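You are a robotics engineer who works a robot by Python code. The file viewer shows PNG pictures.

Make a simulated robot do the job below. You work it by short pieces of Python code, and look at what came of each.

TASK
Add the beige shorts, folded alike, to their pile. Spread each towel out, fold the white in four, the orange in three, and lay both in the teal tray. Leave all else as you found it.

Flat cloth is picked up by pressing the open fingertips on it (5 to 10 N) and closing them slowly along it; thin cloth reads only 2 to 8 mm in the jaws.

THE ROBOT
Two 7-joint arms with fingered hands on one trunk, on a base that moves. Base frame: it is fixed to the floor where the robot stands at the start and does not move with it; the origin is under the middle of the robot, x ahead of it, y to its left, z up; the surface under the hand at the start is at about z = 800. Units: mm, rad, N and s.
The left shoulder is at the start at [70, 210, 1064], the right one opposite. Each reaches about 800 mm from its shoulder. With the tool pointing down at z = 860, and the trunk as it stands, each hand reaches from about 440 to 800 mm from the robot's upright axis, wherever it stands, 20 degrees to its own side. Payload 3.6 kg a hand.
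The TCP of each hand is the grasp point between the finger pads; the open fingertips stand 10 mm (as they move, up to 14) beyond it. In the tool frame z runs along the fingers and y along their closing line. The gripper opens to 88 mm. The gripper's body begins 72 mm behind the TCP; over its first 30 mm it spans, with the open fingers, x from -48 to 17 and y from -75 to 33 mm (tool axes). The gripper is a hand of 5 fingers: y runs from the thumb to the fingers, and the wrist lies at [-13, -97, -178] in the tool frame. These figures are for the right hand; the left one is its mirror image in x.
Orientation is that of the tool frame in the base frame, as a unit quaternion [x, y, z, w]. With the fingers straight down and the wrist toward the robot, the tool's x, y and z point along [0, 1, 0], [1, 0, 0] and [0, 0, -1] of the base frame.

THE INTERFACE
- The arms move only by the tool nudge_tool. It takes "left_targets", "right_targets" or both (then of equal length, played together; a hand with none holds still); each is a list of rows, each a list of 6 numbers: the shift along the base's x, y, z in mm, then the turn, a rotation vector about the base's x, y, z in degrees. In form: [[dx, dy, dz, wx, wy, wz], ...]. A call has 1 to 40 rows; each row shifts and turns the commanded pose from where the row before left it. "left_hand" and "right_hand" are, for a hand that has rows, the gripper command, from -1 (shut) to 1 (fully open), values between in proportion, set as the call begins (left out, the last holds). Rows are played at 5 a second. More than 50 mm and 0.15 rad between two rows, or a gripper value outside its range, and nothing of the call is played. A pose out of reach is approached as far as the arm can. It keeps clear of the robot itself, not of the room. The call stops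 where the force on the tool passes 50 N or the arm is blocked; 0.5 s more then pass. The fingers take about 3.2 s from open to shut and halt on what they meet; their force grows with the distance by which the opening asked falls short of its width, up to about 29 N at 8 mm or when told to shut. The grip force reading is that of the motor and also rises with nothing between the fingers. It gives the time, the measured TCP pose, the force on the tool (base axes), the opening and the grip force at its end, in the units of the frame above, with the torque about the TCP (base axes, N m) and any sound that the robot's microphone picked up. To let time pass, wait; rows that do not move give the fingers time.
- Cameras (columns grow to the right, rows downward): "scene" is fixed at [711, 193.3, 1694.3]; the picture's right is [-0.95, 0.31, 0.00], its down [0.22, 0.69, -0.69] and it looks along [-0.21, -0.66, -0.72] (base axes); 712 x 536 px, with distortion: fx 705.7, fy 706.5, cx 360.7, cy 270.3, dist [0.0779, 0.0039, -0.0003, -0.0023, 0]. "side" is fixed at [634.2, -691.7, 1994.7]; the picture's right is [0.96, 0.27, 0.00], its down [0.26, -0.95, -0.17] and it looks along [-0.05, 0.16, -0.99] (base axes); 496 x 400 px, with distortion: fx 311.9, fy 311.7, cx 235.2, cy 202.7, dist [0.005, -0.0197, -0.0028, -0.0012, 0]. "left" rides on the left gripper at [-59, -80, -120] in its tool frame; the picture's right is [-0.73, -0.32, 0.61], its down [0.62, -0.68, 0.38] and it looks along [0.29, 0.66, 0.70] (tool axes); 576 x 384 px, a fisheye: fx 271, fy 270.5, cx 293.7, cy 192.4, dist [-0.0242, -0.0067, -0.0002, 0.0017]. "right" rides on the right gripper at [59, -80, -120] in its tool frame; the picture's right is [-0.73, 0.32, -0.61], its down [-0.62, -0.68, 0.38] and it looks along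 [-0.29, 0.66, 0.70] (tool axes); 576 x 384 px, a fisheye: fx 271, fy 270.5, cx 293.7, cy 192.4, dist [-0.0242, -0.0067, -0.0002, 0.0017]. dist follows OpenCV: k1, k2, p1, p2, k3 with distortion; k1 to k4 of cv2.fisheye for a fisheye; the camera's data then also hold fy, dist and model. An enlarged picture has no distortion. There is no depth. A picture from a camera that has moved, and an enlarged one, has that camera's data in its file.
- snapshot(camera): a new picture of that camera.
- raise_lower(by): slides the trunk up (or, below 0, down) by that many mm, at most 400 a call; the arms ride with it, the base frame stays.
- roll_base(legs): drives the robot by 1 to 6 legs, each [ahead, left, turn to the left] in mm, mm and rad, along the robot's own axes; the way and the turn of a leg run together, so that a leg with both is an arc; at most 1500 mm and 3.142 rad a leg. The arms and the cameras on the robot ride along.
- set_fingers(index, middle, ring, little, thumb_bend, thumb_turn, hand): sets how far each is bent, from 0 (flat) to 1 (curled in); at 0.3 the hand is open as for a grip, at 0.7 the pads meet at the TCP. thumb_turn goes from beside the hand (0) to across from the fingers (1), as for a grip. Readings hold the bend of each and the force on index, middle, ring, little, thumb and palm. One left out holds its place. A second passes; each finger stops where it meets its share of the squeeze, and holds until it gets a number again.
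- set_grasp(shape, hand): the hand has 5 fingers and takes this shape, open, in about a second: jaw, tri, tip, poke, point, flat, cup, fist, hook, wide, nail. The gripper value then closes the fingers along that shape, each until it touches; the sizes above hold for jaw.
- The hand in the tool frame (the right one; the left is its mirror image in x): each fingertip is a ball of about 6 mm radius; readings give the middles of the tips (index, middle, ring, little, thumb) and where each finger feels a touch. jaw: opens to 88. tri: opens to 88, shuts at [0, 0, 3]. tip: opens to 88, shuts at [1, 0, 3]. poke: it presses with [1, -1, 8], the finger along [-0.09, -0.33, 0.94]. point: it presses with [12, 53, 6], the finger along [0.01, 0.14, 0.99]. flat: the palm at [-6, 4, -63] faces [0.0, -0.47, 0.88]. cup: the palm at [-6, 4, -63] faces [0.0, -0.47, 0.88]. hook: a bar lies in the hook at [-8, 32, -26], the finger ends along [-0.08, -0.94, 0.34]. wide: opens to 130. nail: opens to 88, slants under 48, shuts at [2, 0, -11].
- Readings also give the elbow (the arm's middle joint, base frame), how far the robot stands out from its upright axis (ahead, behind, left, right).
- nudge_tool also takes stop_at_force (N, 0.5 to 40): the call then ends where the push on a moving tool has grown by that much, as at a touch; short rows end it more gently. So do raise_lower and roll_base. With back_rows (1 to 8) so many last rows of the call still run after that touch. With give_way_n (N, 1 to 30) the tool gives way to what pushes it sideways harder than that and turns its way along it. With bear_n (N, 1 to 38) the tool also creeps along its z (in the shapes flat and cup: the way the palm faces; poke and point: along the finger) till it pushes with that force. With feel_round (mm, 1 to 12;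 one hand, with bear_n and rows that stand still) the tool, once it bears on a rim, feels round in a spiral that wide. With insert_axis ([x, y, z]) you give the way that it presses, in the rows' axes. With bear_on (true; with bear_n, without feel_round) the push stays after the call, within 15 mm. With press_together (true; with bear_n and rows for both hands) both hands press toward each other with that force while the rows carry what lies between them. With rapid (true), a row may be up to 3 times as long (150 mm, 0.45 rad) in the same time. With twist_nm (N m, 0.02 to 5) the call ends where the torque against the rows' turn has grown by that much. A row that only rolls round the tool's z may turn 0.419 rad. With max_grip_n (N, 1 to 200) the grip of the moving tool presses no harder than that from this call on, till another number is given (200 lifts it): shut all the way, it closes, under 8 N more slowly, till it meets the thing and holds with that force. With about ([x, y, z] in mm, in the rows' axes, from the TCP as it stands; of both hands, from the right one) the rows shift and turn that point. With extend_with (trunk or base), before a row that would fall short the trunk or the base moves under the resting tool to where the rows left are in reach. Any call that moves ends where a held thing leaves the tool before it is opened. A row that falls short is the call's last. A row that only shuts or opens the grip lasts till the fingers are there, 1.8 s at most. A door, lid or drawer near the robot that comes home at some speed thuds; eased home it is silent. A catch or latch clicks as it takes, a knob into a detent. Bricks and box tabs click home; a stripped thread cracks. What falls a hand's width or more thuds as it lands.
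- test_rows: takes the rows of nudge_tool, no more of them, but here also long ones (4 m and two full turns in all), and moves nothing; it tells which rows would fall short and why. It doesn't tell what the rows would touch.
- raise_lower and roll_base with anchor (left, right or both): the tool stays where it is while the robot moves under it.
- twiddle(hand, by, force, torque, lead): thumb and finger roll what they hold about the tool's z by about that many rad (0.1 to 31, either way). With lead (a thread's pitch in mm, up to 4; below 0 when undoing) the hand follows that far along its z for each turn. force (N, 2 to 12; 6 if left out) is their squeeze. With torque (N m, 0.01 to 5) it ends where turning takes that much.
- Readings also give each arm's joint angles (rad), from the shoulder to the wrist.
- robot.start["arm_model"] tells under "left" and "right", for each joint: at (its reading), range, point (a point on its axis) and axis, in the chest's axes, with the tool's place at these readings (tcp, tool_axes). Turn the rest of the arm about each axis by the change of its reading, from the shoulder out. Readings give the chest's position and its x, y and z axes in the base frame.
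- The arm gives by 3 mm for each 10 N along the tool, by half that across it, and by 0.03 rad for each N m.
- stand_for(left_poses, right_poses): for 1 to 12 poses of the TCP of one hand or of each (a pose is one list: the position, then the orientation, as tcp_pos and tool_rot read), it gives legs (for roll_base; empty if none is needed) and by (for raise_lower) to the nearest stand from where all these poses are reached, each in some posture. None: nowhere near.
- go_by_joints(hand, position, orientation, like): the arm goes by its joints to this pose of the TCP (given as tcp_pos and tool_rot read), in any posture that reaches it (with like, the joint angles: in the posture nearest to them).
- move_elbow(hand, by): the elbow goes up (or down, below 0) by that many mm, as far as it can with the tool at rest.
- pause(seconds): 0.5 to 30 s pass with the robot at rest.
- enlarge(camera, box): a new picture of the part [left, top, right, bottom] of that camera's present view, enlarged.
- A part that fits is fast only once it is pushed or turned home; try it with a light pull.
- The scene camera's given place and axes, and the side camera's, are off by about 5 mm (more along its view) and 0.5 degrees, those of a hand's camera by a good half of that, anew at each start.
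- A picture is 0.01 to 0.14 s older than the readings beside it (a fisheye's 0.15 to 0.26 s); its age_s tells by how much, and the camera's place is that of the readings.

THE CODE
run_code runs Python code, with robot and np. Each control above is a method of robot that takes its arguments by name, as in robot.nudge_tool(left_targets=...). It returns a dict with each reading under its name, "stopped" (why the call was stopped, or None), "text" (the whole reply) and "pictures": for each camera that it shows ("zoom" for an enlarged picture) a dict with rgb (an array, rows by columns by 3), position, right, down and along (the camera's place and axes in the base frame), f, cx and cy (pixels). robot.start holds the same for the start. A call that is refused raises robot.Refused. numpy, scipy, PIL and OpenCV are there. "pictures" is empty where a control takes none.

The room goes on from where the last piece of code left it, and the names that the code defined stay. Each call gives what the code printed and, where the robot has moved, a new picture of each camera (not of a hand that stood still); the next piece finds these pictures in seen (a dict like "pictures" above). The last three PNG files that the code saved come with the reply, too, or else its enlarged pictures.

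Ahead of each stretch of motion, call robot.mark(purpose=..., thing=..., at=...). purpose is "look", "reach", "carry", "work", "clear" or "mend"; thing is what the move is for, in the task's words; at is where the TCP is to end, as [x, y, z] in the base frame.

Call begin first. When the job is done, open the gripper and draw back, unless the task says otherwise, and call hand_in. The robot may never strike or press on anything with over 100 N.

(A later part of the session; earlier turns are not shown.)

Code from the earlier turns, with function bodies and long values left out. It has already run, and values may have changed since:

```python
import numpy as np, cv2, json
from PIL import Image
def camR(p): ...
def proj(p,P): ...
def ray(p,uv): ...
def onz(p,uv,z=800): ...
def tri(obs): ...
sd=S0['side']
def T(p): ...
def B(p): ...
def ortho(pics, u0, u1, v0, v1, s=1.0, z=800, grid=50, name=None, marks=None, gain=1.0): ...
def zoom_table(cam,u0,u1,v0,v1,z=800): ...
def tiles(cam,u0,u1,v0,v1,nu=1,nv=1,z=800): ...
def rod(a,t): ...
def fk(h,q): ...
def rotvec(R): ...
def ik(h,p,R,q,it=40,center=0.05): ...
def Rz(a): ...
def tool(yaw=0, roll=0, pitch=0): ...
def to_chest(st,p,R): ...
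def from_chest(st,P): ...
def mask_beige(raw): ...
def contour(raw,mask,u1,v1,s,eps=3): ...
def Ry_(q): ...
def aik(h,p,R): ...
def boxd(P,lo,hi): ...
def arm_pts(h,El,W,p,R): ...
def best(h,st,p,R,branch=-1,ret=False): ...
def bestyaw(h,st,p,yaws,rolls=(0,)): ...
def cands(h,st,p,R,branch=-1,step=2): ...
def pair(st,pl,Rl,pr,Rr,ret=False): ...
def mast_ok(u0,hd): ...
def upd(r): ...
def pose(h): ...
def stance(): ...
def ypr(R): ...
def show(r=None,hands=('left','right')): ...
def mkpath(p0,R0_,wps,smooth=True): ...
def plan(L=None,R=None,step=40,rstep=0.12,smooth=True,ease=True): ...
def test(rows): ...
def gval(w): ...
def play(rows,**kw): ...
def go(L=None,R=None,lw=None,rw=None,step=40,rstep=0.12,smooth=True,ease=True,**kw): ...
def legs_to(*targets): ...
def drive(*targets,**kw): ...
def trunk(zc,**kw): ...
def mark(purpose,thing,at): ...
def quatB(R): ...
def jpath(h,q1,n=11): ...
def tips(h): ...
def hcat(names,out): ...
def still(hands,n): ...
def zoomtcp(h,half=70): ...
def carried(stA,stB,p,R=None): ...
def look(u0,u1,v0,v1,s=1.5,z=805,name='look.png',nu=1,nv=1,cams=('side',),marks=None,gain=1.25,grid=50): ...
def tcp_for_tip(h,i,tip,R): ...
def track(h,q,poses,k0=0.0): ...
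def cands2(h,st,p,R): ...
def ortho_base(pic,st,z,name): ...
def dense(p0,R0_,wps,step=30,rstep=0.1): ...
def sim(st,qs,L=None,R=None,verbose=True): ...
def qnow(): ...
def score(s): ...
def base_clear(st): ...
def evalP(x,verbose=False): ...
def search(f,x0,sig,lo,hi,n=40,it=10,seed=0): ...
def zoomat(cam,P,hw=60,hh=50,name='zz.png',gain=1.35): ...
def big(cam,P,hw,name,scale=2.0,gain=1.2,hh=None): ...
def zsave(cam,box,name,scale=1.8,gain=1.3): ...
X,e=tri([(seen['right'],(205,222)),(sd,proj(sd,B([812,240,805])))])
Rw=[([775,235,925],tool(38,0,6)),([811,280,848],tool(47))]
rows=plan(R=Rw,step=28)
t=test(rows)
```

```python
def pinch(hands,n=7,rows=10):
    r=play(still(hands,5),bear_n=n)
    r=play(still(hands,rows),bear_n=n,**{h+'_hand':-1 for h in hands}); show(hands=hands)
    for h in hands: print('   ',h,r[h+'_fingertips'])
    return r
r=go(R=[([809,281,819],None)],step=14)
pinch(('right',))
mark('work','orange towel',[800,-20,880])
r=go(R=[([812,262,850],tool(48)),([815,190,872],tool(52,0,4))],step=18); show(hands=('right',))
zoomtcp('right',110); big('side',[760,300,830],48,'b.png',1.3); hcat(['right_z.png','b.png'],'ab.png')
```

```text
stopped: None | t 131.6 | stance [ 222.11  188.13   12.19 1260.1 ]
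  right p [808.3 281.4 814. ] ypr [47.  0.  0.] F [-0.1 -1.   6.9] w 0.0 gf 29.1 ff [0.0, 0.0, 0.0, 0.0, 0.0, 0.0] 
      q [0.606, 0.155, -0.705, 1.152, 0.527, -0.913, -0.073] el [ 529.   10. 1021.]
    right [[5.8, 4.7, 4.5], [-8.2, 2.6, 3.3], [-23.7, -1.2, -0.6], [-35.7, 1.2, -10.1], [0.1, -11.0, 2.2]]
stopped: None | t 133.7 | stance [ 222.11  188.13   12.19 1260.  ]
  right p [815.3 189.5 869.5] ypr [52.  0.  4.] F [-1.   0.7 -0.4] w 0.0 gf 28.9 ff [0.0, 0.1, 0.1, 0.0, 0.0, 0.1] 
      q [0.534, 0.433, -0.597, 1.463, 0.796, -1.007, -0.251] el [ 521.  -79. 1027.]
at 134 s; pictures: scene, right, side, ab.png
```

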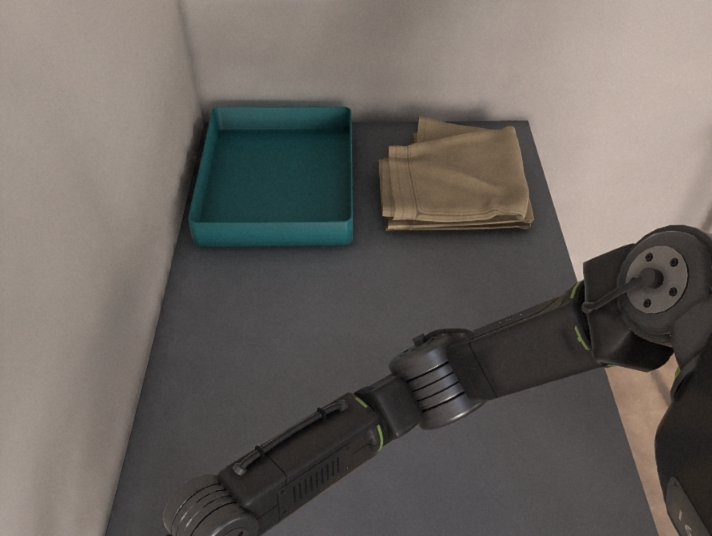

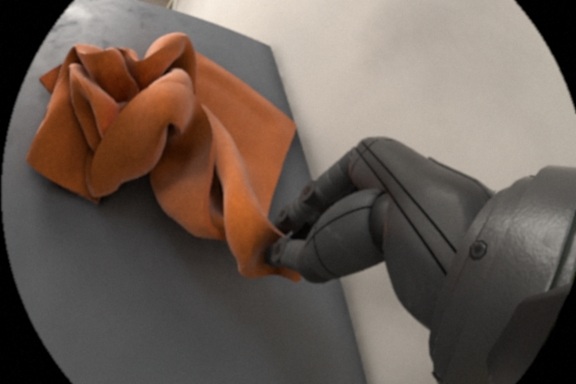

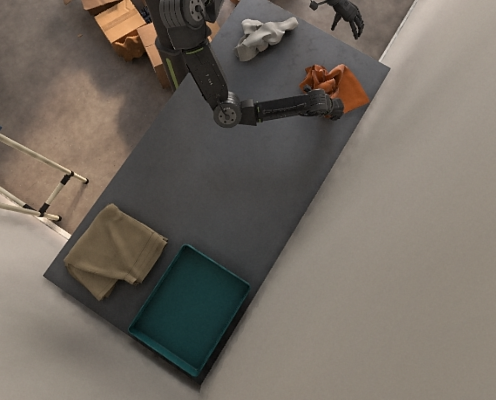

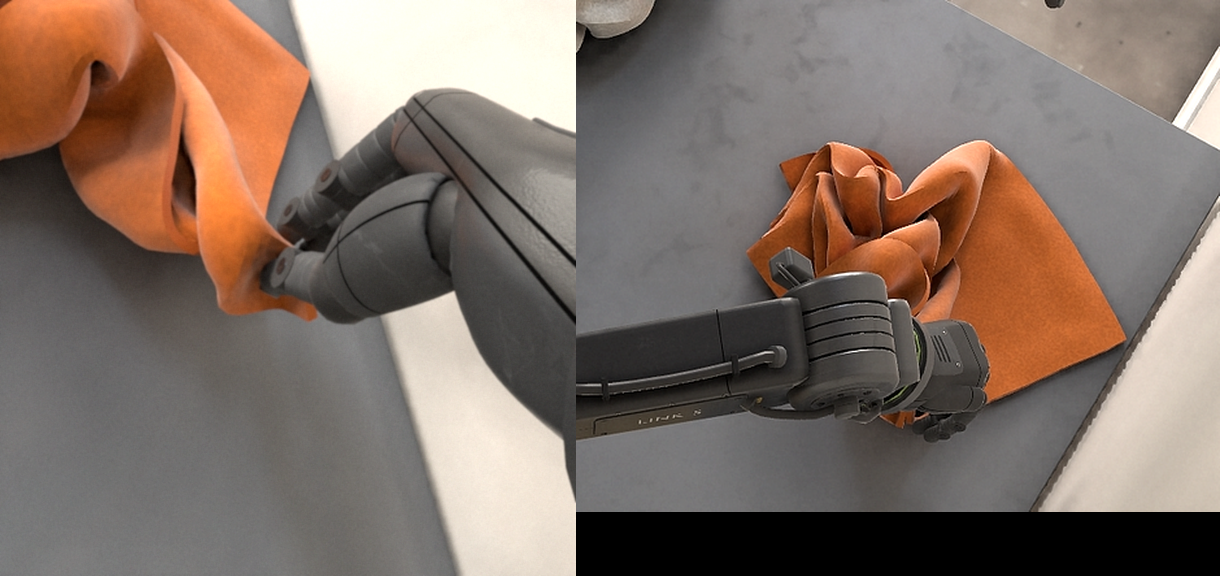

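```python
K3={c:robot.snapshot(camera=c)['pictures'][c] for c in ('left','right','side')}
Image.fromarray(K3['left']['rgb']).resize((1152,768)).save('zl.png')
X,e=tri([(K3['right'],(296,128)),(K3['side'],(368,100))]); print(T(X),e)
c=proj(K3['left'],X); print(c)
zsave('left',[int(c[0]-30),int(c[1]-30),int(c[0]+40),int(c[1]+50)],'a.png',1.2,1.1); zsave('right',[255,95,315,155],'b.png',1.2,1.1); hcat(['a.png','b.png'],'ab.png')
look(600,960,130,520,2.4,name='look.png');
```

```text
[926.94 354.18 805.15] [1.3729195664275282, 1.372919566427691]
[383.34 160.07]
at 134 s; pictures: zl.png, ab.png, look.png
```

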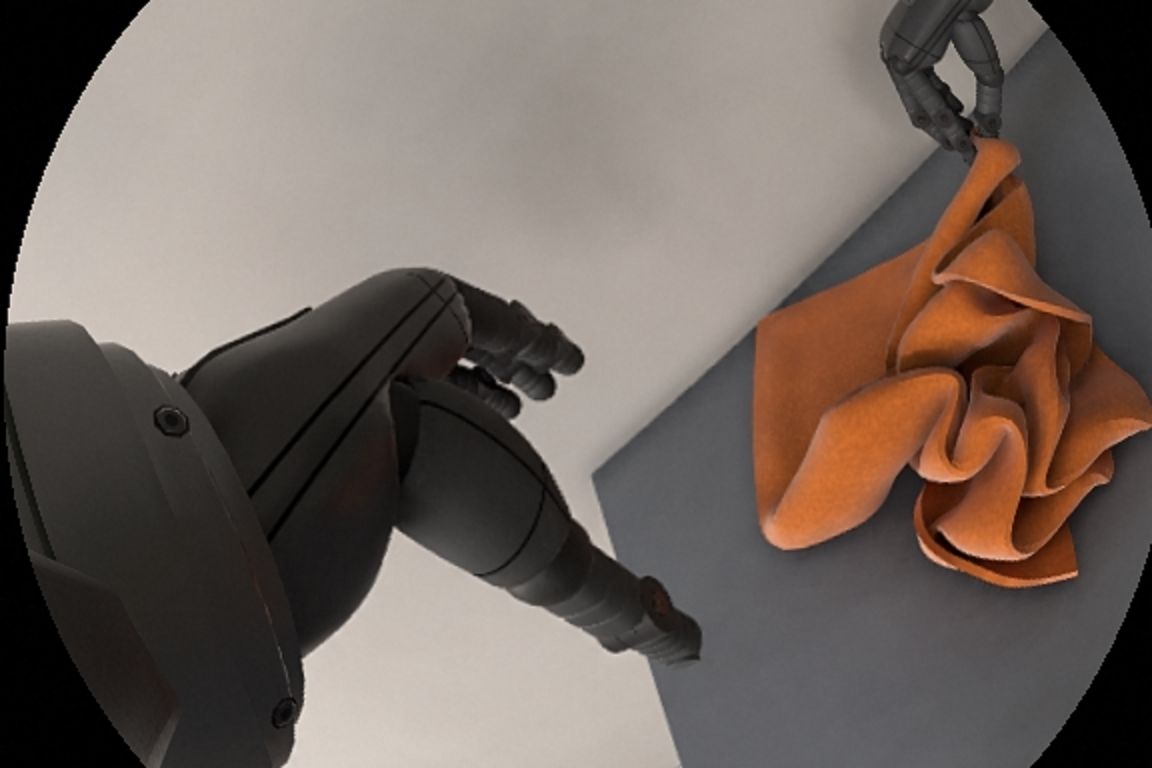

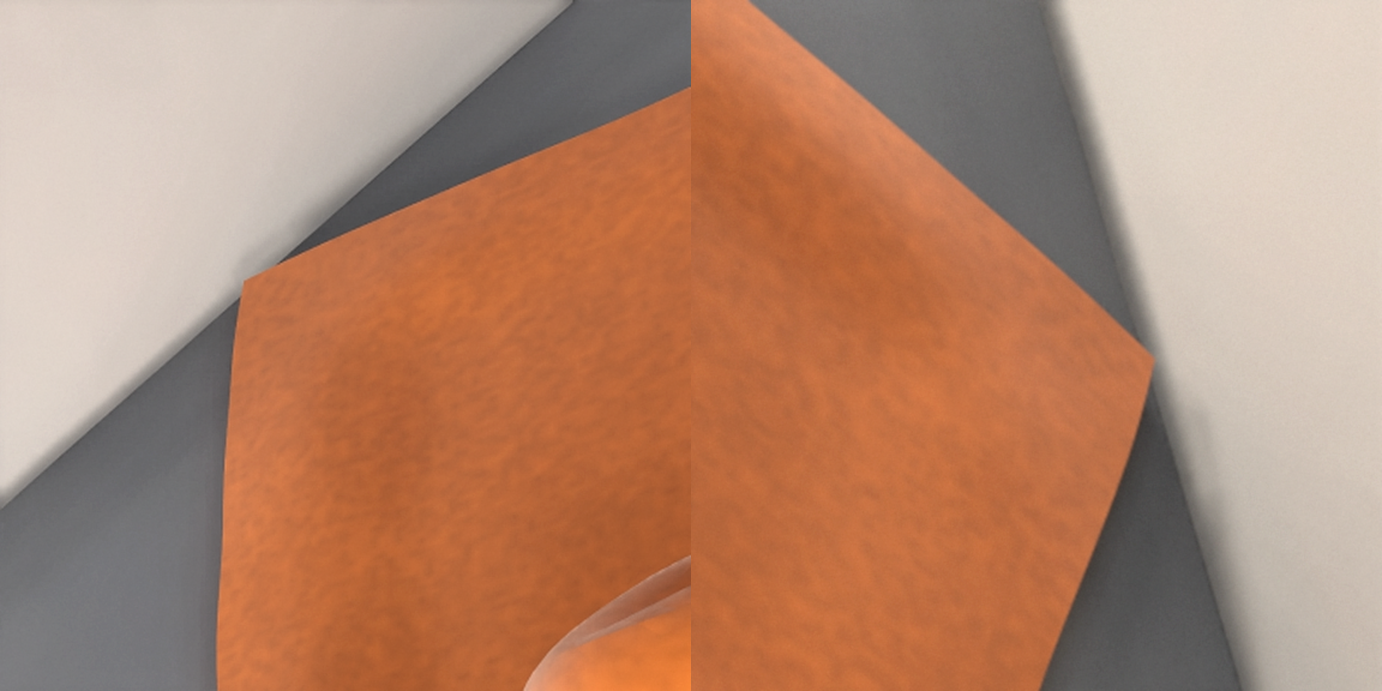

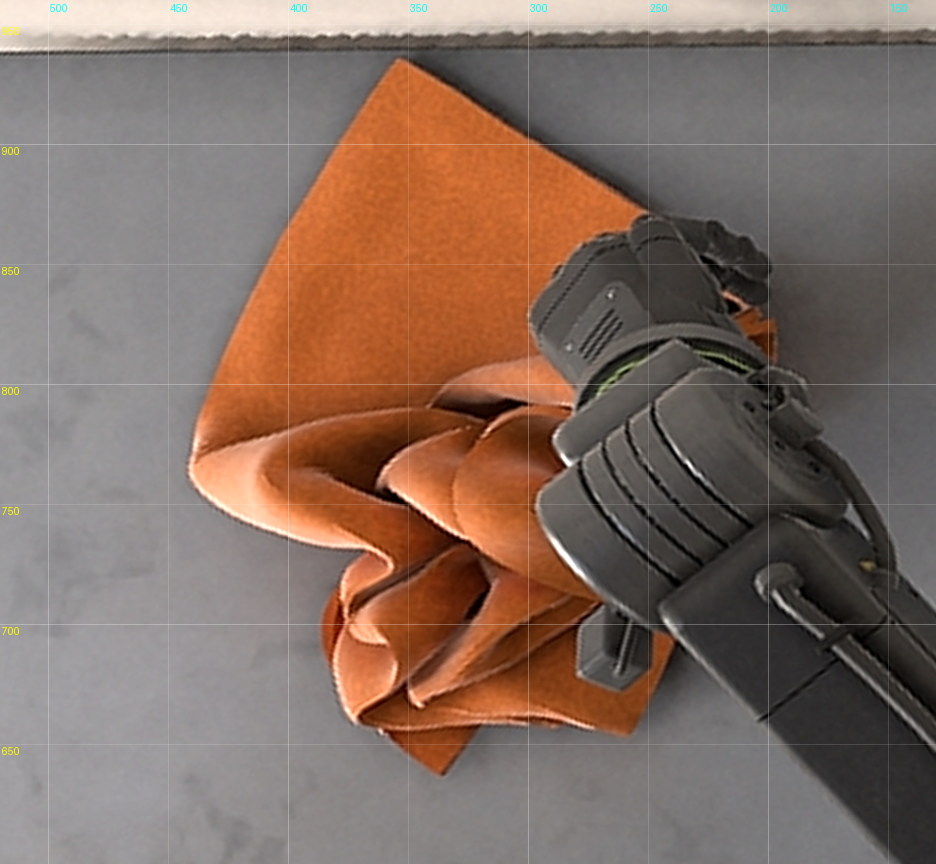

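```python
Rw=[([760,160,880],tool(40,0,8)),([680,140,885],tool(28,0,12))]
s=sim(stance(),qnow(),None,Rw); rows=plan(R=Rw,step=20); t=test(rows)
if 'fall short' not in t:
    r=play(rows); show(hands=('right',))
    look(560,960,50,520,2.2,name='look.png');
```

```text
right {'err': 0.0, 'mg': 0.35, 'j': 4, 'q4min': 1.51, 'chest': 112, 'vmin': -139, 'vmax': 93, 'zmin': 987, 'el': [368.0, -139.0, 987.0], 'q': [-0.08, 0.52, -0.41, 2.17, 0.15, -1.04, 0.4]}
9 rows: every row is in reach
stopped: None | t 136.1 | stance [ 222.11  188.13   12.19 1260.  ]
  right p [680.1 139.3 884.6] ypr [28. -0. 12.] F [ 0.4  1.  -0.3] w 0.0 gf 29.6 ff [0.0, 0.0, 0.0, 0.0, 0.1, 0.1] 
      q [-0.099, 0.501, -0.396, 2.183, 0.138, -1.04, 0.375] el [ 363. -137.  984.]
at 136 s; pictures: scene, right, side, look.png
```

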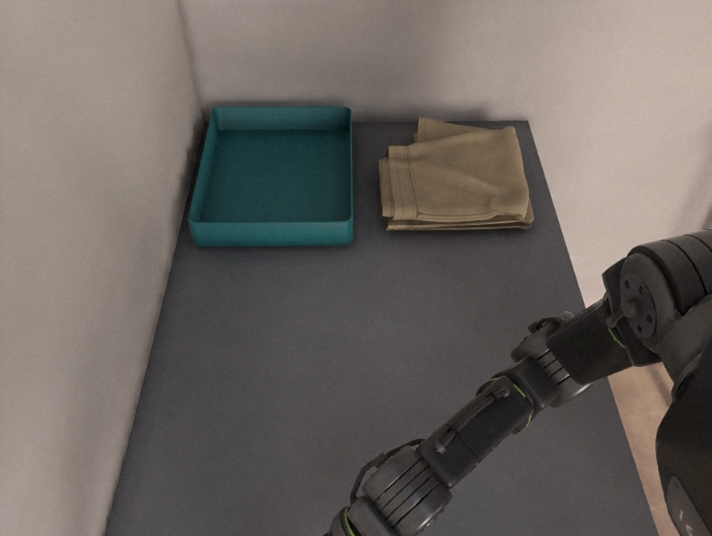

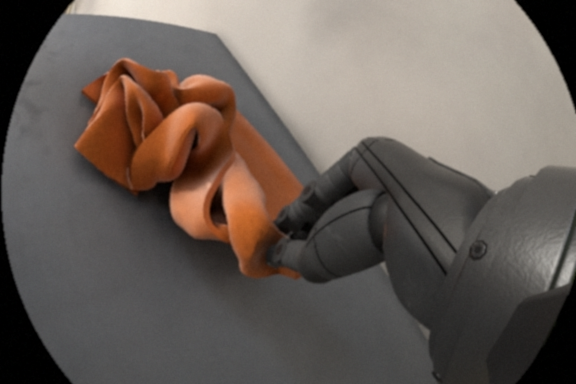

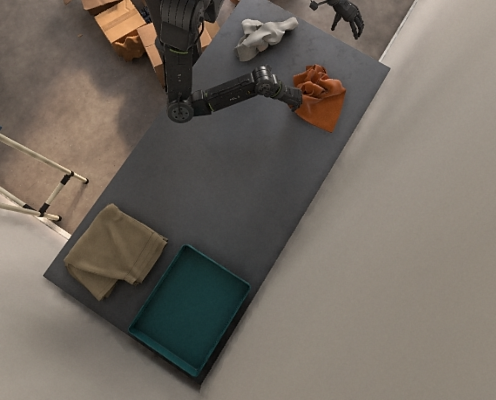

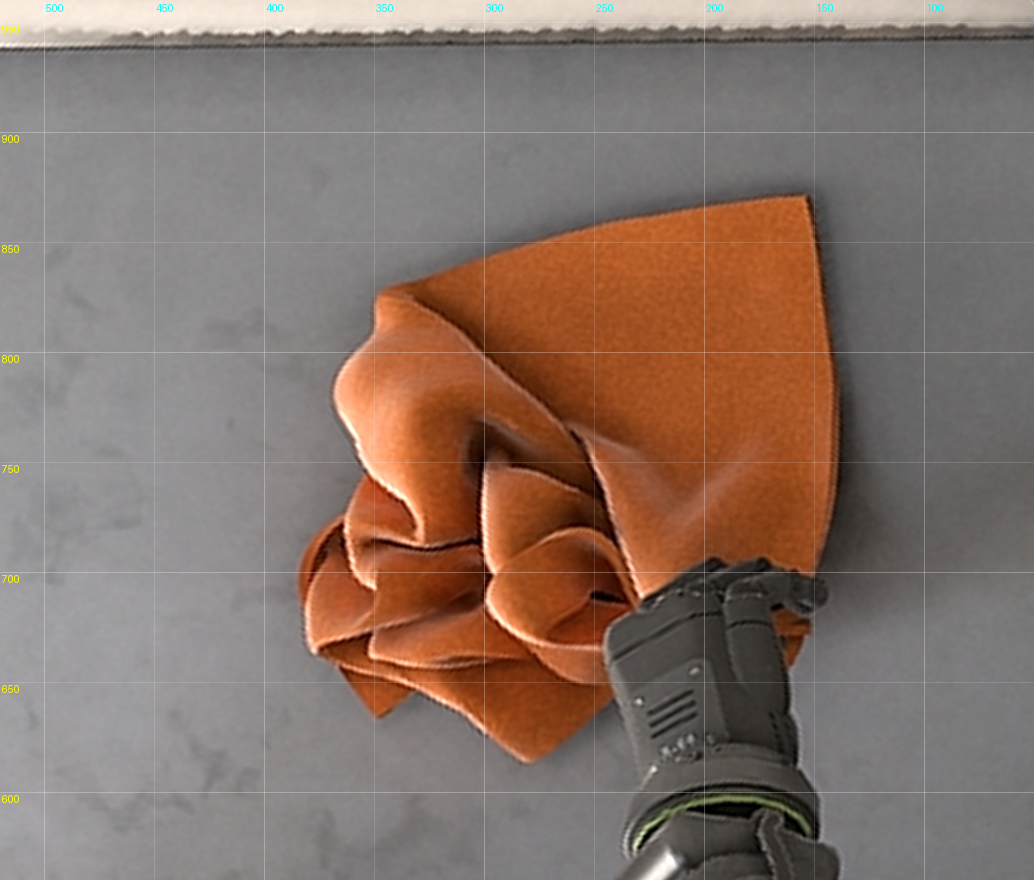

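```python
def sim_anchor(stA,stB,qs,hands=('left','right'),n=10):
    out={}
    for h in ('left','right'):
        if h not in hands: out[h]=qs[h]; continue
        P,Rr,_,_=fk(h,np.array(qs[h])); p=from_chest(stA,P); R=Rz(stA[2])@Rr
        tr=track(h,qs[h],[to_chest(tuple(np.array(stA)*(1-s)+np.array(stB)*s),p,R) for s in np.linspace(0,1,n+1)[1:]],0.01)
        out[h]=tr[-1][0]; out[h+'_err']=max(t[1] for t in tr)
    return out
TA=np.array([843,181,812.])
for stB in ((200,40,-20,1260),(210,100,-15,1260),(200,100,-28,1260),(210,140,-20,1240)):
    q=sim_anchor(stance(),stB,qnow()); print(stB,round(base_clear(stB)),{k:np.round(v,2).tolist() for k,v in q.items()})
    s=sim(stB,q,[([800,270,920],tool(-50,0,5)),(TA,tool(-68)),([820,200,900],tool(-55,0,10)),([770,200,1100],tool(-15,0,40)),([740,170,1280],tool(-5,0,65))],[([675,120,880],tool(35,0,12)),([670,110,870],tool(40,0,12)),([665,80,900],tool(40,0,15)),([700,15,1100],tool(45,0,40)),([720,-25,1280],tool(40,0,65))])
```

```text
(200, 40, -20, 1260) 47 {'left': [0.78, 1.98, -1.66, 2.01, -0.81, -0.37, 2.52], 'left_err': 0.0, 'right': [0.37, -0.29, -0.99, 1.38, -0.03, -0.97, 0.25], 'right_err': 0.0}
   left {'err': 269.1, 'mg': 0.0, 'j': 1, 'q4min': 1.37, 'chest': 50, 'vmin': 71, 'vmax': 514, 'zmin': 974, 'el': [474.0, 71.0, 1025.0], 'q': [0.56, -0.33, 0.47, 2.51, 0.12, -1.18, -0.55]}
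   right {'err': 0.0, 'mg': 0.13, 'j': 2, 'q4min': 1.39, 'chest': 89, 'vmin': -277, 'vmax': 63, 'zmin': 991, 'el': [403.0, -271.0, 1055.0], 'q': [0.76, 0.1, -0.57, 1.96, 0.81, -0.68, -0.04]}
   gap 96
(210, 100, -15, 1260) 50 {'left': [0.54, 1.84, -1.35, 2.18, -0.39, -0.55, 2.1], 'left_err': 0.0, 'right': [0.32, -0.06, -0.9, 1.65, 0.05, -1.04, 0.22], 'right_err': 0.0}
   left {'err': 13.8, 'mg': 0.0, 'j': 4, 'q4min': 0.96, 'chest': 71, 'vmin': 193, 'vmax': 585, 'zmin': 990, 'el': [503.0, 314.0, 1006.0], 'q': [0.46, 0.26, -0.26, 2.51, -0.38, -1.27, 0.41]}
   right {'err': 0.0, 'mg': 0.36, 'j': 2, 'q4min': 1.65, 'chest': 105, 'vmin': -277, 'vmax': 63, 'zmin': 977, 'el': [398.0, -272.0, 1059.0], 'q': [0.71, 0.38, -0.44, 2.08, 1.0, -0.65, -0.04]}
   gap 96
(200, 100, -28, 1260) 25 {'left': [0.61, 2.06, -1.69, 2.18, -0.78, -0.61, 2.59], 'left_err': 0.0, 'right': [0.4, -0.24, -1.03, 1.4, 0.13, -0.96, 0.12], 'right_err': 0.0}
   left {'err': 115.6, 'mg': 0.0, 'j': 1, 'q4min': 1.52, 'chest': 118, 'vmin': 207, 'vmax': 539, 'zmin': 1054, 'el': [552.0, 496.0, 1271.0], 'q': [-1.15, 1.67, 1.11, 2.51, 2.86, 1.41, -1.47]}
   right {'err': 0.0, 'mg': 0.17, 'j': 2, 'q4min': 1.4, 'chest': 92, 'vmin': -244, 'vmax': 63, 'zmin': 998, 'el': [371.0, -241.0, 1070.0], 'q': [0.82, 0.09, -0.58, 1.82, 1.14, -0.64, -0.29]}
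   gap 96
(210, 140, -20, 1240) 37 {'left': [0.55, 1.94, -1.39, 2.32, -0.34, -0.66, 2.12], 'left_err': 0.0, 'right': [0.37, -0.03, -0.91, 1.7, 0.17, -1.09, 0.15], 'right_err': 0.0}
   left {'err': 15.0, 'mg': 0.0, 'j': 4, 'q4min': 1.14, 'chest': 72, 'vmin': 191, 'vmax': 607, 'zmin': 990, 'el': [543.0, 311.0, 1002.0], 'q': [0.57, 0.24, -0.32, 2.51, -0.48, -1.41, 0.38]}
   right {'err': 0.0, 'mg': 0.33, 'j': 6, 'q4min': 1.68, 'chest': 101, 'vmin': -245, 'vmax': 63, 'zmin': 962, 'el': [388.0, -240.0, 1054.0], 'q': [0.79, 0.33, -0.42, 1.96, 1.2, -0.69, -0.2]}
   gap 96
at 136 s; pictures: none, as the robot has not moved
```

```python
for stB in ((215,150,-8,1260),(220,130,-12,1260),(215,110,-15,1260),(220,150,-15,1260)):
    stA=stance(); pre=carried(stB,stA,[805,240,930.]); Rpre=tool(-55+stA[2]-stB[2],0,5)
    s=sim(stA,qnow(),[(pre,Rpre)],None,verbose=False); q=qnow(); q['left']=s['left']['q']
    q=sim_anchor(stA,stB,q,hands=('right',)); print(stB,round(base_clear(stB)),pre,{k:np.round(v,2).tolist() for k,v in q.items()})
    s=sim(stB,q,[(TA+[0,0,40],tool(-66)),(TA,tool(-68)),([820,200,900],tool(-55,0,10)),([800,230,1100],tool(-20,0,40)),([800,220,1280],tool(-10,0,60))],[([675,120,880],tool(35,0,12)),([670,110,870],tool(40,0,12)),([665,80,900],tool(40,0,15)),([710,45,1100],tool(45,0,40)),([760,25,1280],tool(40,0,60))])
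```

```text
(215, 150, -8, 1260) 64 [744.81 476.19 930.  ] {'left': [1.21, 0.86, -1.57, 1.55, 1.46, -0.58, -0.17], 'right': [0.24, 0.16, -0.76, 1.86, 0.12, -1.07, 0.22], 'right_err': 0.0}
   left {'err': 0.0, 'mg': 0.15, 'j': 6, 'q4min': 0.74, 'chest': 136, 'vmin': 268, 'vmax': 565, 'zmin': 990, 'el': [545.0, 523.0, 1154.0], 'q': [1.01, 0.79, -0.84, 2.28, -0.09, -1.26, 1.11]}
   right {'err': 0.0, 'mg': 0.35, 'j': 6, 'q4min': 1.84, 'chest': 107, 'vmin': -254, 'vmax': 63, 'zmin': 970, 'el': [439.0, -236.0, 1083.0], 'q': [0.76, 0.52, -0.4, 2.04, 1.01, -0.69, 0.03]}
   gap 86
(220, 130, -12, 1260) 49 [710.69 528.15 930.  ] {'left': [1.19, 1.03, -1.56, 1.64, 1.47, -0.54, -0.19], 'right': [0.27, 0.07, -0.84, 1.79, 0.08, -1.07, 0.21], 'right_err': 0.0}
   left {'err': 0.0, 'mg': 0.14, 'j': 4, 'q4min': 0.94, 'chest': 131, 'vmin': 268, 'vmax': 566, 'zmin': 990, 'el': [541.0, 530.0, 1170.0], 'q': [0.95, 0.99, -0.77, 2.37, -0.04, -1.25, 1.18]}
   right {'err': 0.0, 'mg': 0.35, 'j': 6, 'q4min': 1.78, 'chest': 107, 'vmin': -250, 'vmax': 63, 'zmin': 970, 'el': [444.0, -232.0, 1077.0], 'q': [0.8, 0.37, -0.46, 2.0, 0.94, -0.73, 0.03]}
   gap 86
(215, 110, -15, 1260) 45 [687.53 573.33 930.  ] {'left': [1.16, 1.14, -1.55, 1.66, 1.56, -0.52, -0.29], 'right': [0.3, -0.03, -0.89, 1.69, 0.06, -1.05, 0.21], 'right_err': 0.0}
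   left {'err': 0.0, 'mg': 0.11, 'j': 4, 'q4min': 0.99, 'chest': 138, 'vmin': 268, 'vmax': 560, 'zmin': 990, 'el': [522.0, 534.0, 1194.0], 'q': [0.9, 1.18, -0.73, 2.41, -0.01, -1.19, 1.28]}
   right {'err': 0.0, 'mg': 0.37, 'j': 6, 'q4min': 1.69, 'chest': 105, 'vmin': -246, 'vmax': 63, 'zmin': 974, 'el': [443.0, -229.0, 1076.0], 'q': [0.83, 0.24, -0.52, 1.94, 0.89, -0.74, 0.0]}
   gap 86
(220, 150, -15, 1260) 40 [701.36 535.46 930.  ] {'left': [1.16, 1.07, -1.54, 1.69, 1.38, -0.54, -0.08], 'right': [0.29, 0.08, -0.85, 1.78, 0.14, -1.05, 0.17], 'right_err': 0.0}
   left {'err': 0.0, 'mg': 0.1, 'j': 6, 'q4min': 1.01, 'chest': 124, 'vmin': 268, 'vmax': 575, 'zmin': 990, 'el': [561.0, 534.0, 1170.0], 'q': [0.95, 1.0, -0.77, 2.4, -0.06, -1.32, 1.18]}
   right {'err': 0.0, 'mg': 0.37, 'j': 6, 'q4min': 1.76, 'chest': 108, 'vmin': -238, 'vmax': 63, 'zmin': 972, 'el': [431.0, -222.0, 1082.0], 'q': [0.83, 0.36, -0.48, 1.95, 1.04, -0.7, -0.05]}
   gap 86
at 136 s; pictures: none, as the robot has not moved
```

```python
stB=(215,150,-8,1260); stA=stance(); pre=carried(stB,stA,[805,240,935.]); Rpre=tool(-55+stA[2]-stB[2],0,5)
mark('reach','orange towel',TA)
r=go(L=[(pre,Rpre)],lw=42)
r=drive(stB[:3],anchor='right'); show()
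Lw=[([830,200,890],tool(-63)),(TA+[0,0,30],tool(-68))]; Rw=[([675,125,880],tool(34,0,12)),([670,112,872],tool(40,0,12))]
s=sim(stance(),qnow(),Lw,Rw); rows=plan(Lw,Rw,step=25); t=test(rows)
if 'fall short' not in t and s['gap']>15:
    r=play(rows); show()
    ortho(seen['left'],770,910,110,270,4,z=804,grid=20,name='a.png',marks=tips('left'),gain=1.4); zoomtcp('left',90); hcat(['a.png','left_z.png'],'ab.png')
```

```text
stopped: None | t 141.7 | stance [ 215.52  149.28   -8.61 1259.9 ]
  left p [805.2 235.5 934.9] ypr [-56.  -0.   5.] F [-0.4 -0.8  0.2] w 41.5 gf 0.0 ff [0.0, 0.1, 0.1, 0.0, 0.0, 0.0] 
      q [1.213, 0.881, -1.552, 1.587, 1.443, -0.59, -0.155] el [ 550.  533. 1184.]
  right p [679.5 135.7 884.4] ypr [27. -0. 12.] F [-0.1  0.5 -0.1] w 0.0 gf 29.6 ff [0.0, 0.1, 0.1, 0.0, 0.0, 0.0] 
      q [0.229, 0.148, -0.75, 1.859, 0.113, -1.073, 0.204] el [ 338. -107.  967.]
   left {'err': 0.0, 'mg': 0.69, 'j': 6, 'q4min': 0.91, 'chest': 175, 'vmin': 276, 'vmax': 526, 'zmin': 1020, 'el': [584.0, 415.0, 1126.0], 'q': [1.08, 0.45, -1.45, 0.91, 1.76, -0.72, -0.84]}
   right {'err': 0.0, 'mg': 0.35, 'j': 6, 'q4min': 1.83, 'chest': 107, 'vmin': -160, 'vmax': 61, 'zmin': 968, 'el': [349.0, -160.0, 983.0], 'q': [0.31, 0.32, -0.79, 1.83, 0.45, -0.95, 0.01]}
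   gap 96
6 rows: every row is in reach
stopped: None | t 143.7 | stance [ 215.52  149.28   -8.61 1260.1 ]
  left p [843.2 180.6 842. ] ypr [-68.   0.   0.] F [-0.7  0.2  0.1] w 41.5 gf 0.0 ff [0.0, 0.0, 0.0, 0.1, 0.0, 0.0] 
      q [1.073, 0.466, -1.449, 0.951, 1.745, -0.709, -0.813] el [ 584.  421. 1127.]
  right p [670.1 111.7 872. ] ypr [40. -0. 12.] F [-0.5  1.4  0.3] w 0.0 gf 28.8 ff [0.0, 0.0, 0.1, 0.0, 0.0, 0.0] 
      q [0.304, 0.332, -0.799, 1.854, 0.436, -0.953, 0.026] el [ 348. -163.  983.]
at 144 s; pictures: scene, right, left, side, ab.png
```

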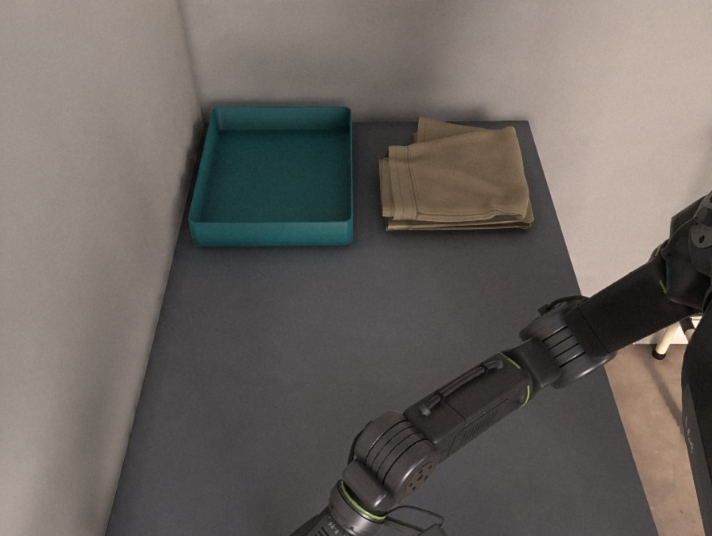

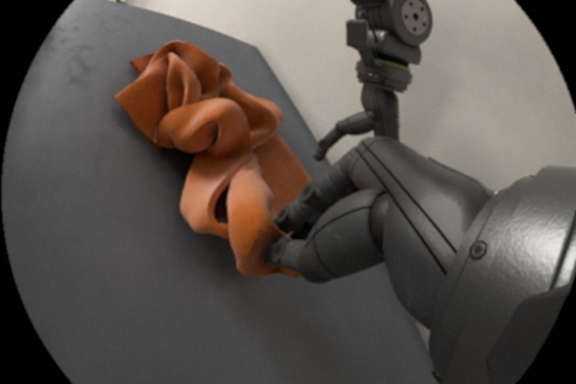

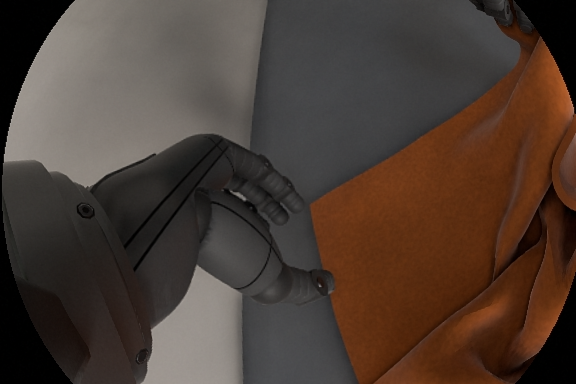

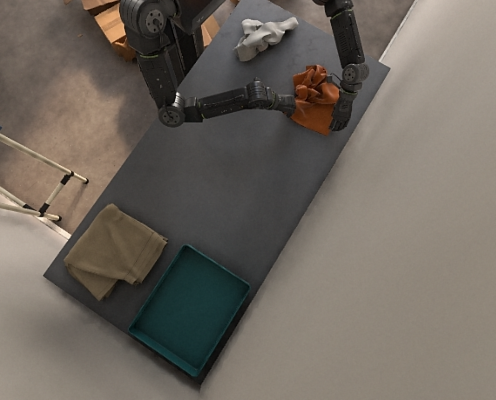

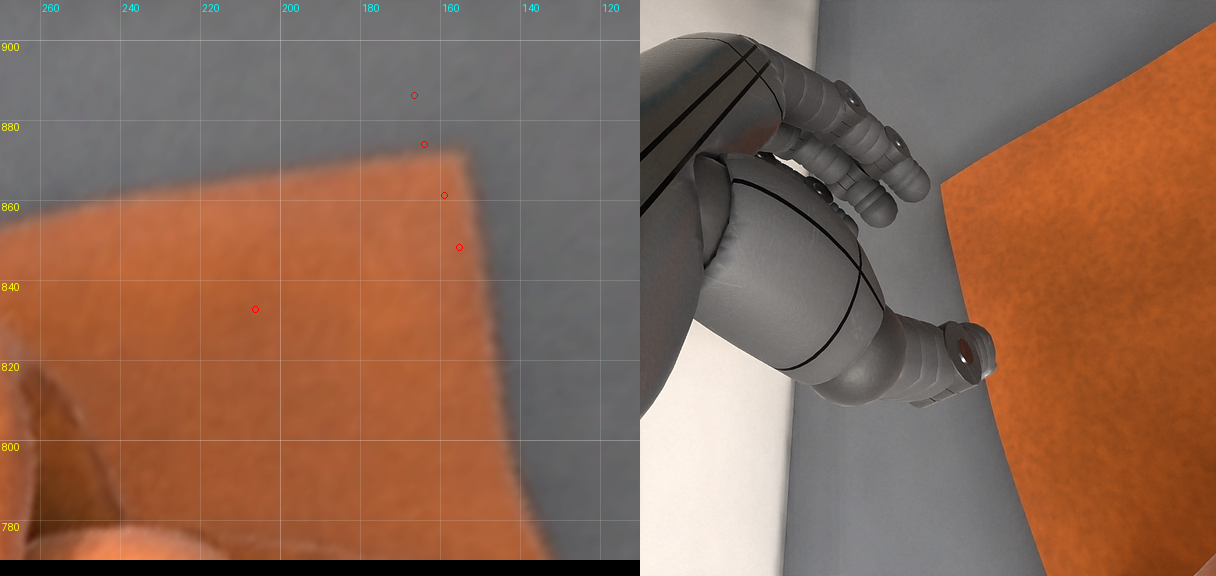

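```python
r=go(L=[([842,182,819],None)],R=[([674,114,868],None)],step=14)
pinch(('left',))
mark('work','orange towel',[780,120,1280])
def hem(c,head,d):
    e=np.array([np.cos(np.radians(head)),np.sin(np.radians(head)),0])*d/2; return np.array(c)+e,np.array(c)-e
Lw=[];Rw=[]
for c,head,yl,yr,pt in (([752,150,900],28,-58,42,12),([745,165,1020],55,-35,45,30),([765,150,1150],75,-18,45,48),([780,130,1260],82,-12,42,58)):
    a_,b_=hem(c,head,190); Lw.append((a_,tool(yl,0,pt))); Rw.append((b_,tool(yr,0,pt)))
s=sim(stance(),qnow(),Lw,Rw); rows=plan(Lw,Rw,step=28); t=test(rows)
if 'fall short' not in t and s['gap']>15:
    r=play(rows); show()
    big('side',[760,130,1050],75,'b.png',1.6)
```

```text
stopped: None | t 150.2 | stance [ 215.52  149.28   -8.61 1260.2 ]
  left p [841.8 181.9 812.9] ypr [-68.   0.   0.] F [-0.8  0.5  7.1] w 0.0 gf 28.8 ff [0.0, 0.1, 0.0, 0.0, 0.0, 0.1] 
      q [1.016, 0.405, -1.403, 0.827, 1.77, -0.7, -0.927] el [ 579.  404. 1110.]
    left [[-5.2, 1.8, 3.3], [8.6, 2.0, 4.0], [22.8, -0.4, 0.2], [35.9, 0.2, -9.9], [1.4, -10.1, 2.8]]
   left {'err': 0.0, 'mg': 0.19, 'j': 4, 'q4min': 0.91, 'chest': 131, 'vmin': 278, 'vmax': 580, 'zmin': 1001, 'el': [530.0, 521.0, 1124.0], 'q': [0.84, 0.78, -0.69, 2.32, -0.06, -1.21, 1.01]}
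   right {'err': 0.0, 'mg': 0.4, 'j': 6, 'q4min': 1.83, 'chest': 113, 'vmin': -233, 'vmax': 19, 'zmin': 985, 'el': [441.0, -230.0, 1080.0], 'q': [0.76, 0.49, -0.44, 1.99, 1.06, -0.69, -0.05]}
   gap 93
20 rows: every row is in reach
stopped: None | t 155.0 | stance [ 215.52  149.28   -8.61 1259.7 ]
  left p [ 792.7  224.1 1257.5] ypr [-12.  -0.  58.] F [-0.3  1.8 -1.9] w 0.0 gf 29.1 ff [0.0, 0.0, 0.0, 0.1, 0.0, 0.2] 
      q [0.824, 0.777, -0.672, 2.342, -0.066, -1.225, 1.004] el [ 530.  520. 1119.]
  right p [ 767.    36.2 1259.8] ypr [42.  0. 58.] F [-3.1  2.8 -0.8] w 0.0 gf 29.0 ff [0.0, 0.0, 0.0, 0.0, 0.0, 0.0] 
      q [0.745, 0.454, -0.4, 2.004, 1.054, -0.731, -0.063] el [ 443. -222. 1072.]
at 155 s; pictures: scene, right, left, side, b.png
```

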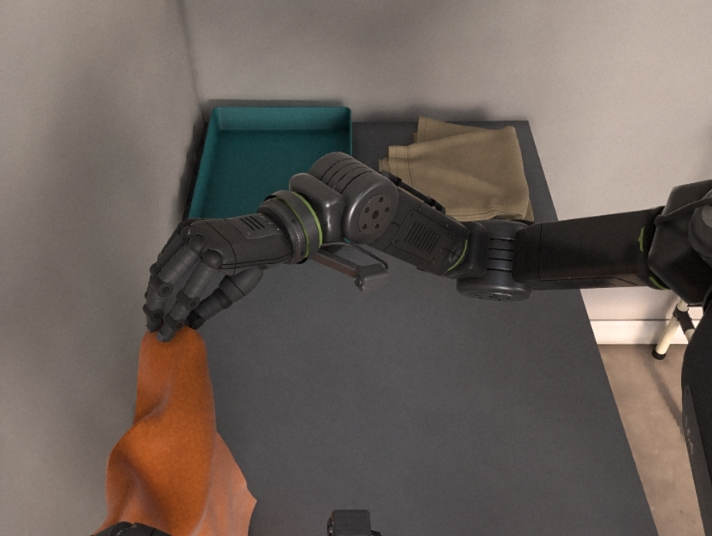

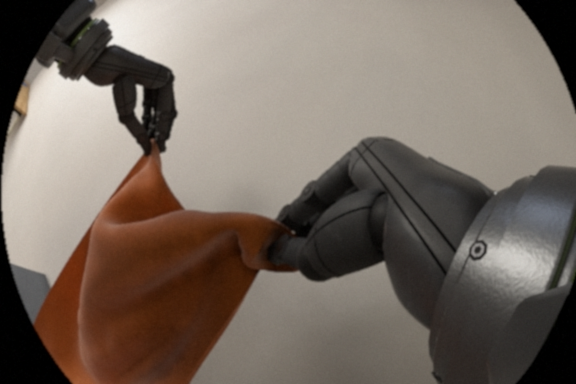

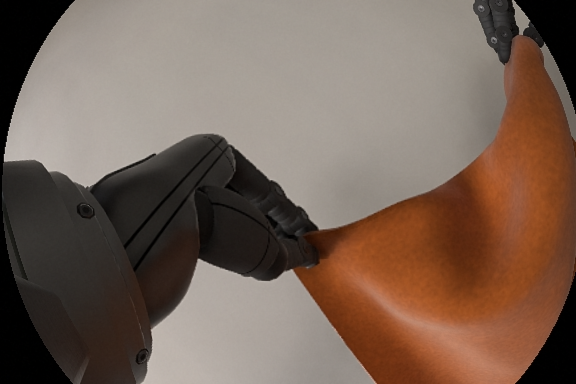

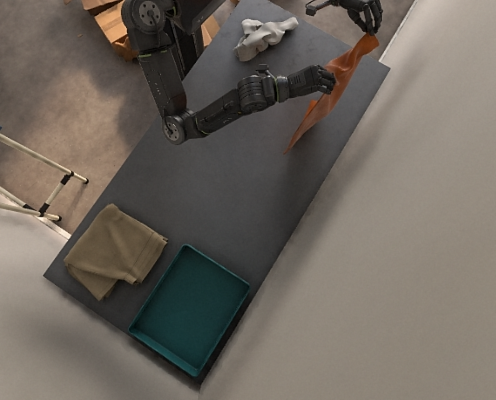

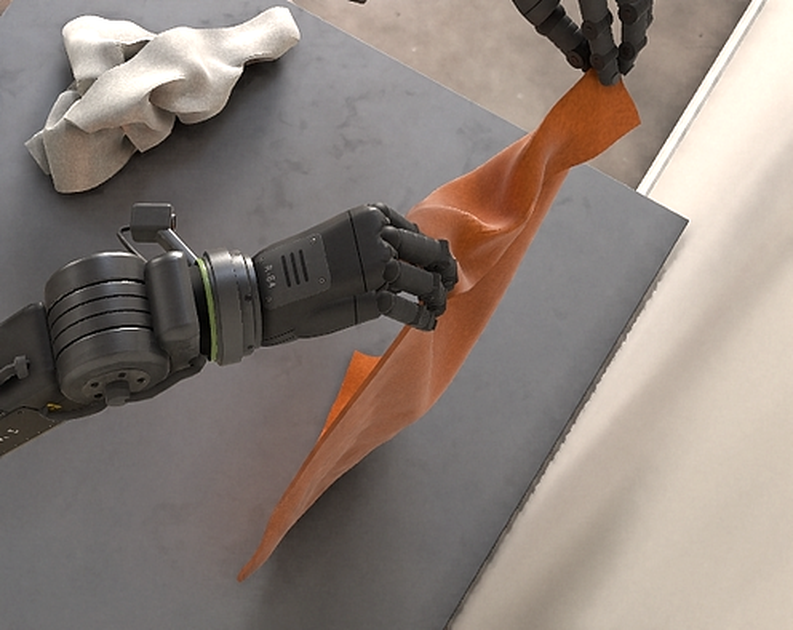

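```python
zl=zsave('left',[300,100,576,384],'zl.png',1.7,1.4); zr=zsave('right',[20,120,300,384],'zr.png',1.7,1.4)
zs=zsave('scene',[60,300,300,536],'zs.png',1.3,1.4)
```

```text
at 157 s; pictures: zl.png, zr.png, zs.png
```

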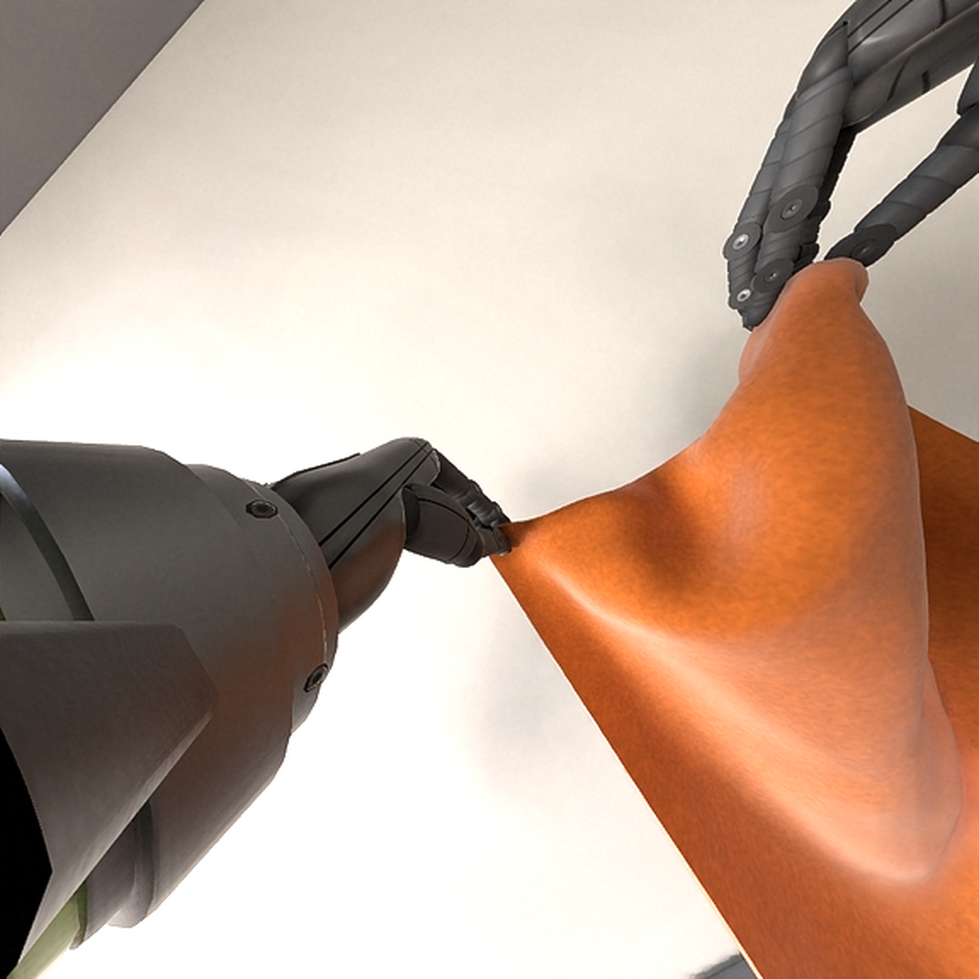

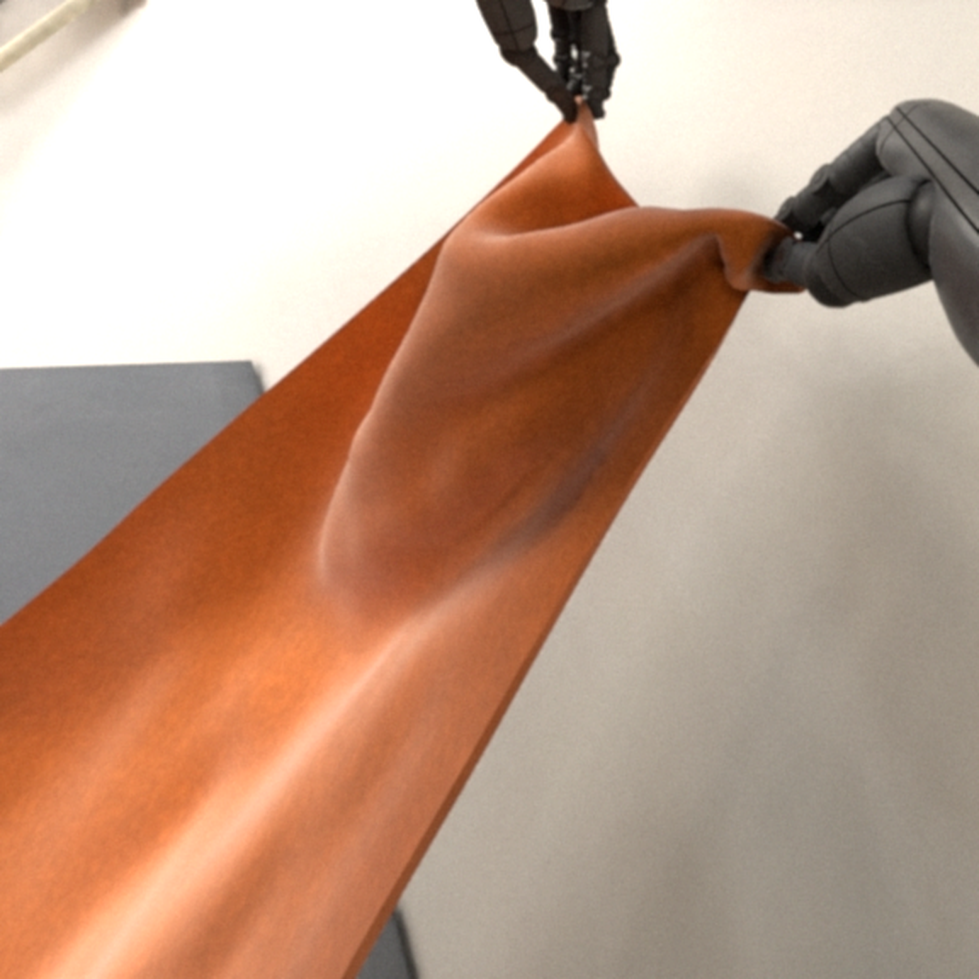

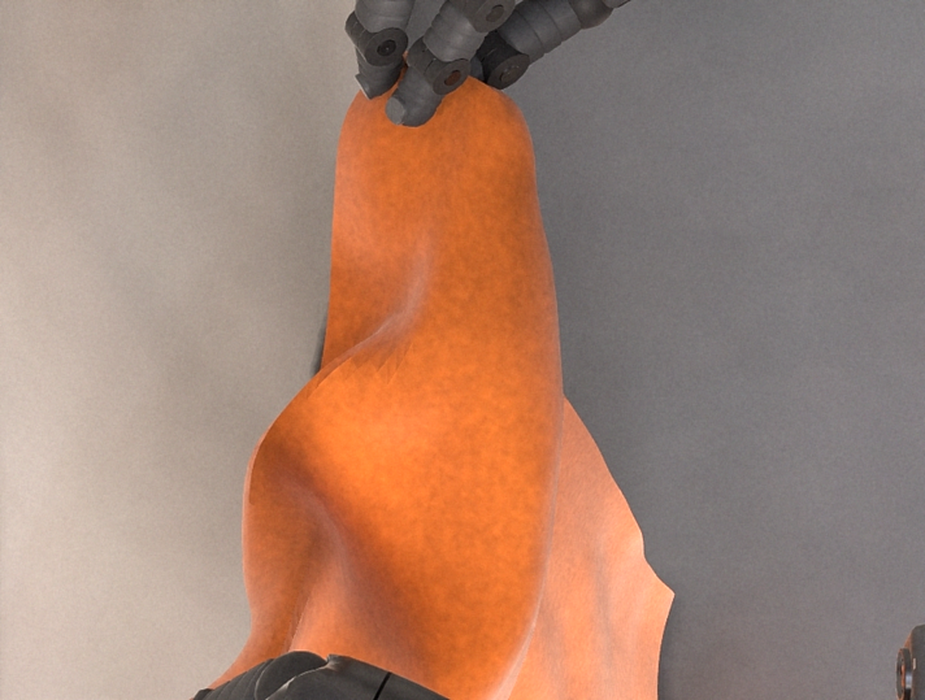

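```python
def zp(z,uv): return (z,np.array(uv,float)/z['scale'])
K4={c:robot.snapshot(camera=c)['pictures'][c] for c in ('left','right','side','scene')}
X,e=tri([(K4['side'],(285,152)),(K4['scene'],(256,501))]); print('low corner',T(X),e)
def curve3d(zA,ptsA,zB,ptsB):
    # match each point of A with the nearest ray along the polyline of B
    pb=np.array(ptsB,float); t=np.linspace(0,len(pb)-1,200); pb=np.c_[np.interp(t,range(len(pb)),pb[:,0]),np.interp(t,range(len(pb)),pb[:,1])]
    out=[]
    for pa in ptsA:
        c=[tri([zp(zA,pa),zp(zB,q)]) for q in pb]; i=int(np.argmin([x[1][0] for x in c])); out.append(np.r_[T(c[i][0]),c[i][1][0]])
    return np.array(out)
print(curve3d(zl,[(520,520),(600,495),(660,468),(700,440),(738,385)],zs,[(250,480),(260,440),(290,395),(322,368),(328,300),(335,200),(345,115)]))
Image.fromarray(K4['side']['rgb']).save('x.png')
big('side',[760,60,850],32,'b.png',1.6,1.3)
print(pose('left')[0],pose('right')[0])
```

```text
low corner [754.27 -26.66 824.31] [2.6612619718551542, 2.661261971855111]
[[ 779.42  185.13 1265.35   22.67]
 [ 795.48  150.57 1238.46    5.54]
 [ 795.99  117.83 1227.84    0.03]
 [ 790.28   93.85 1228.2     0.06]
 [ 792.48   55.71 1240.07    0.07]]
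[ 792.66  224.09 1257.5 ] [ 766.97   36.21 1259.8 ]
at 157 s; pictures: x.png, b.png
```

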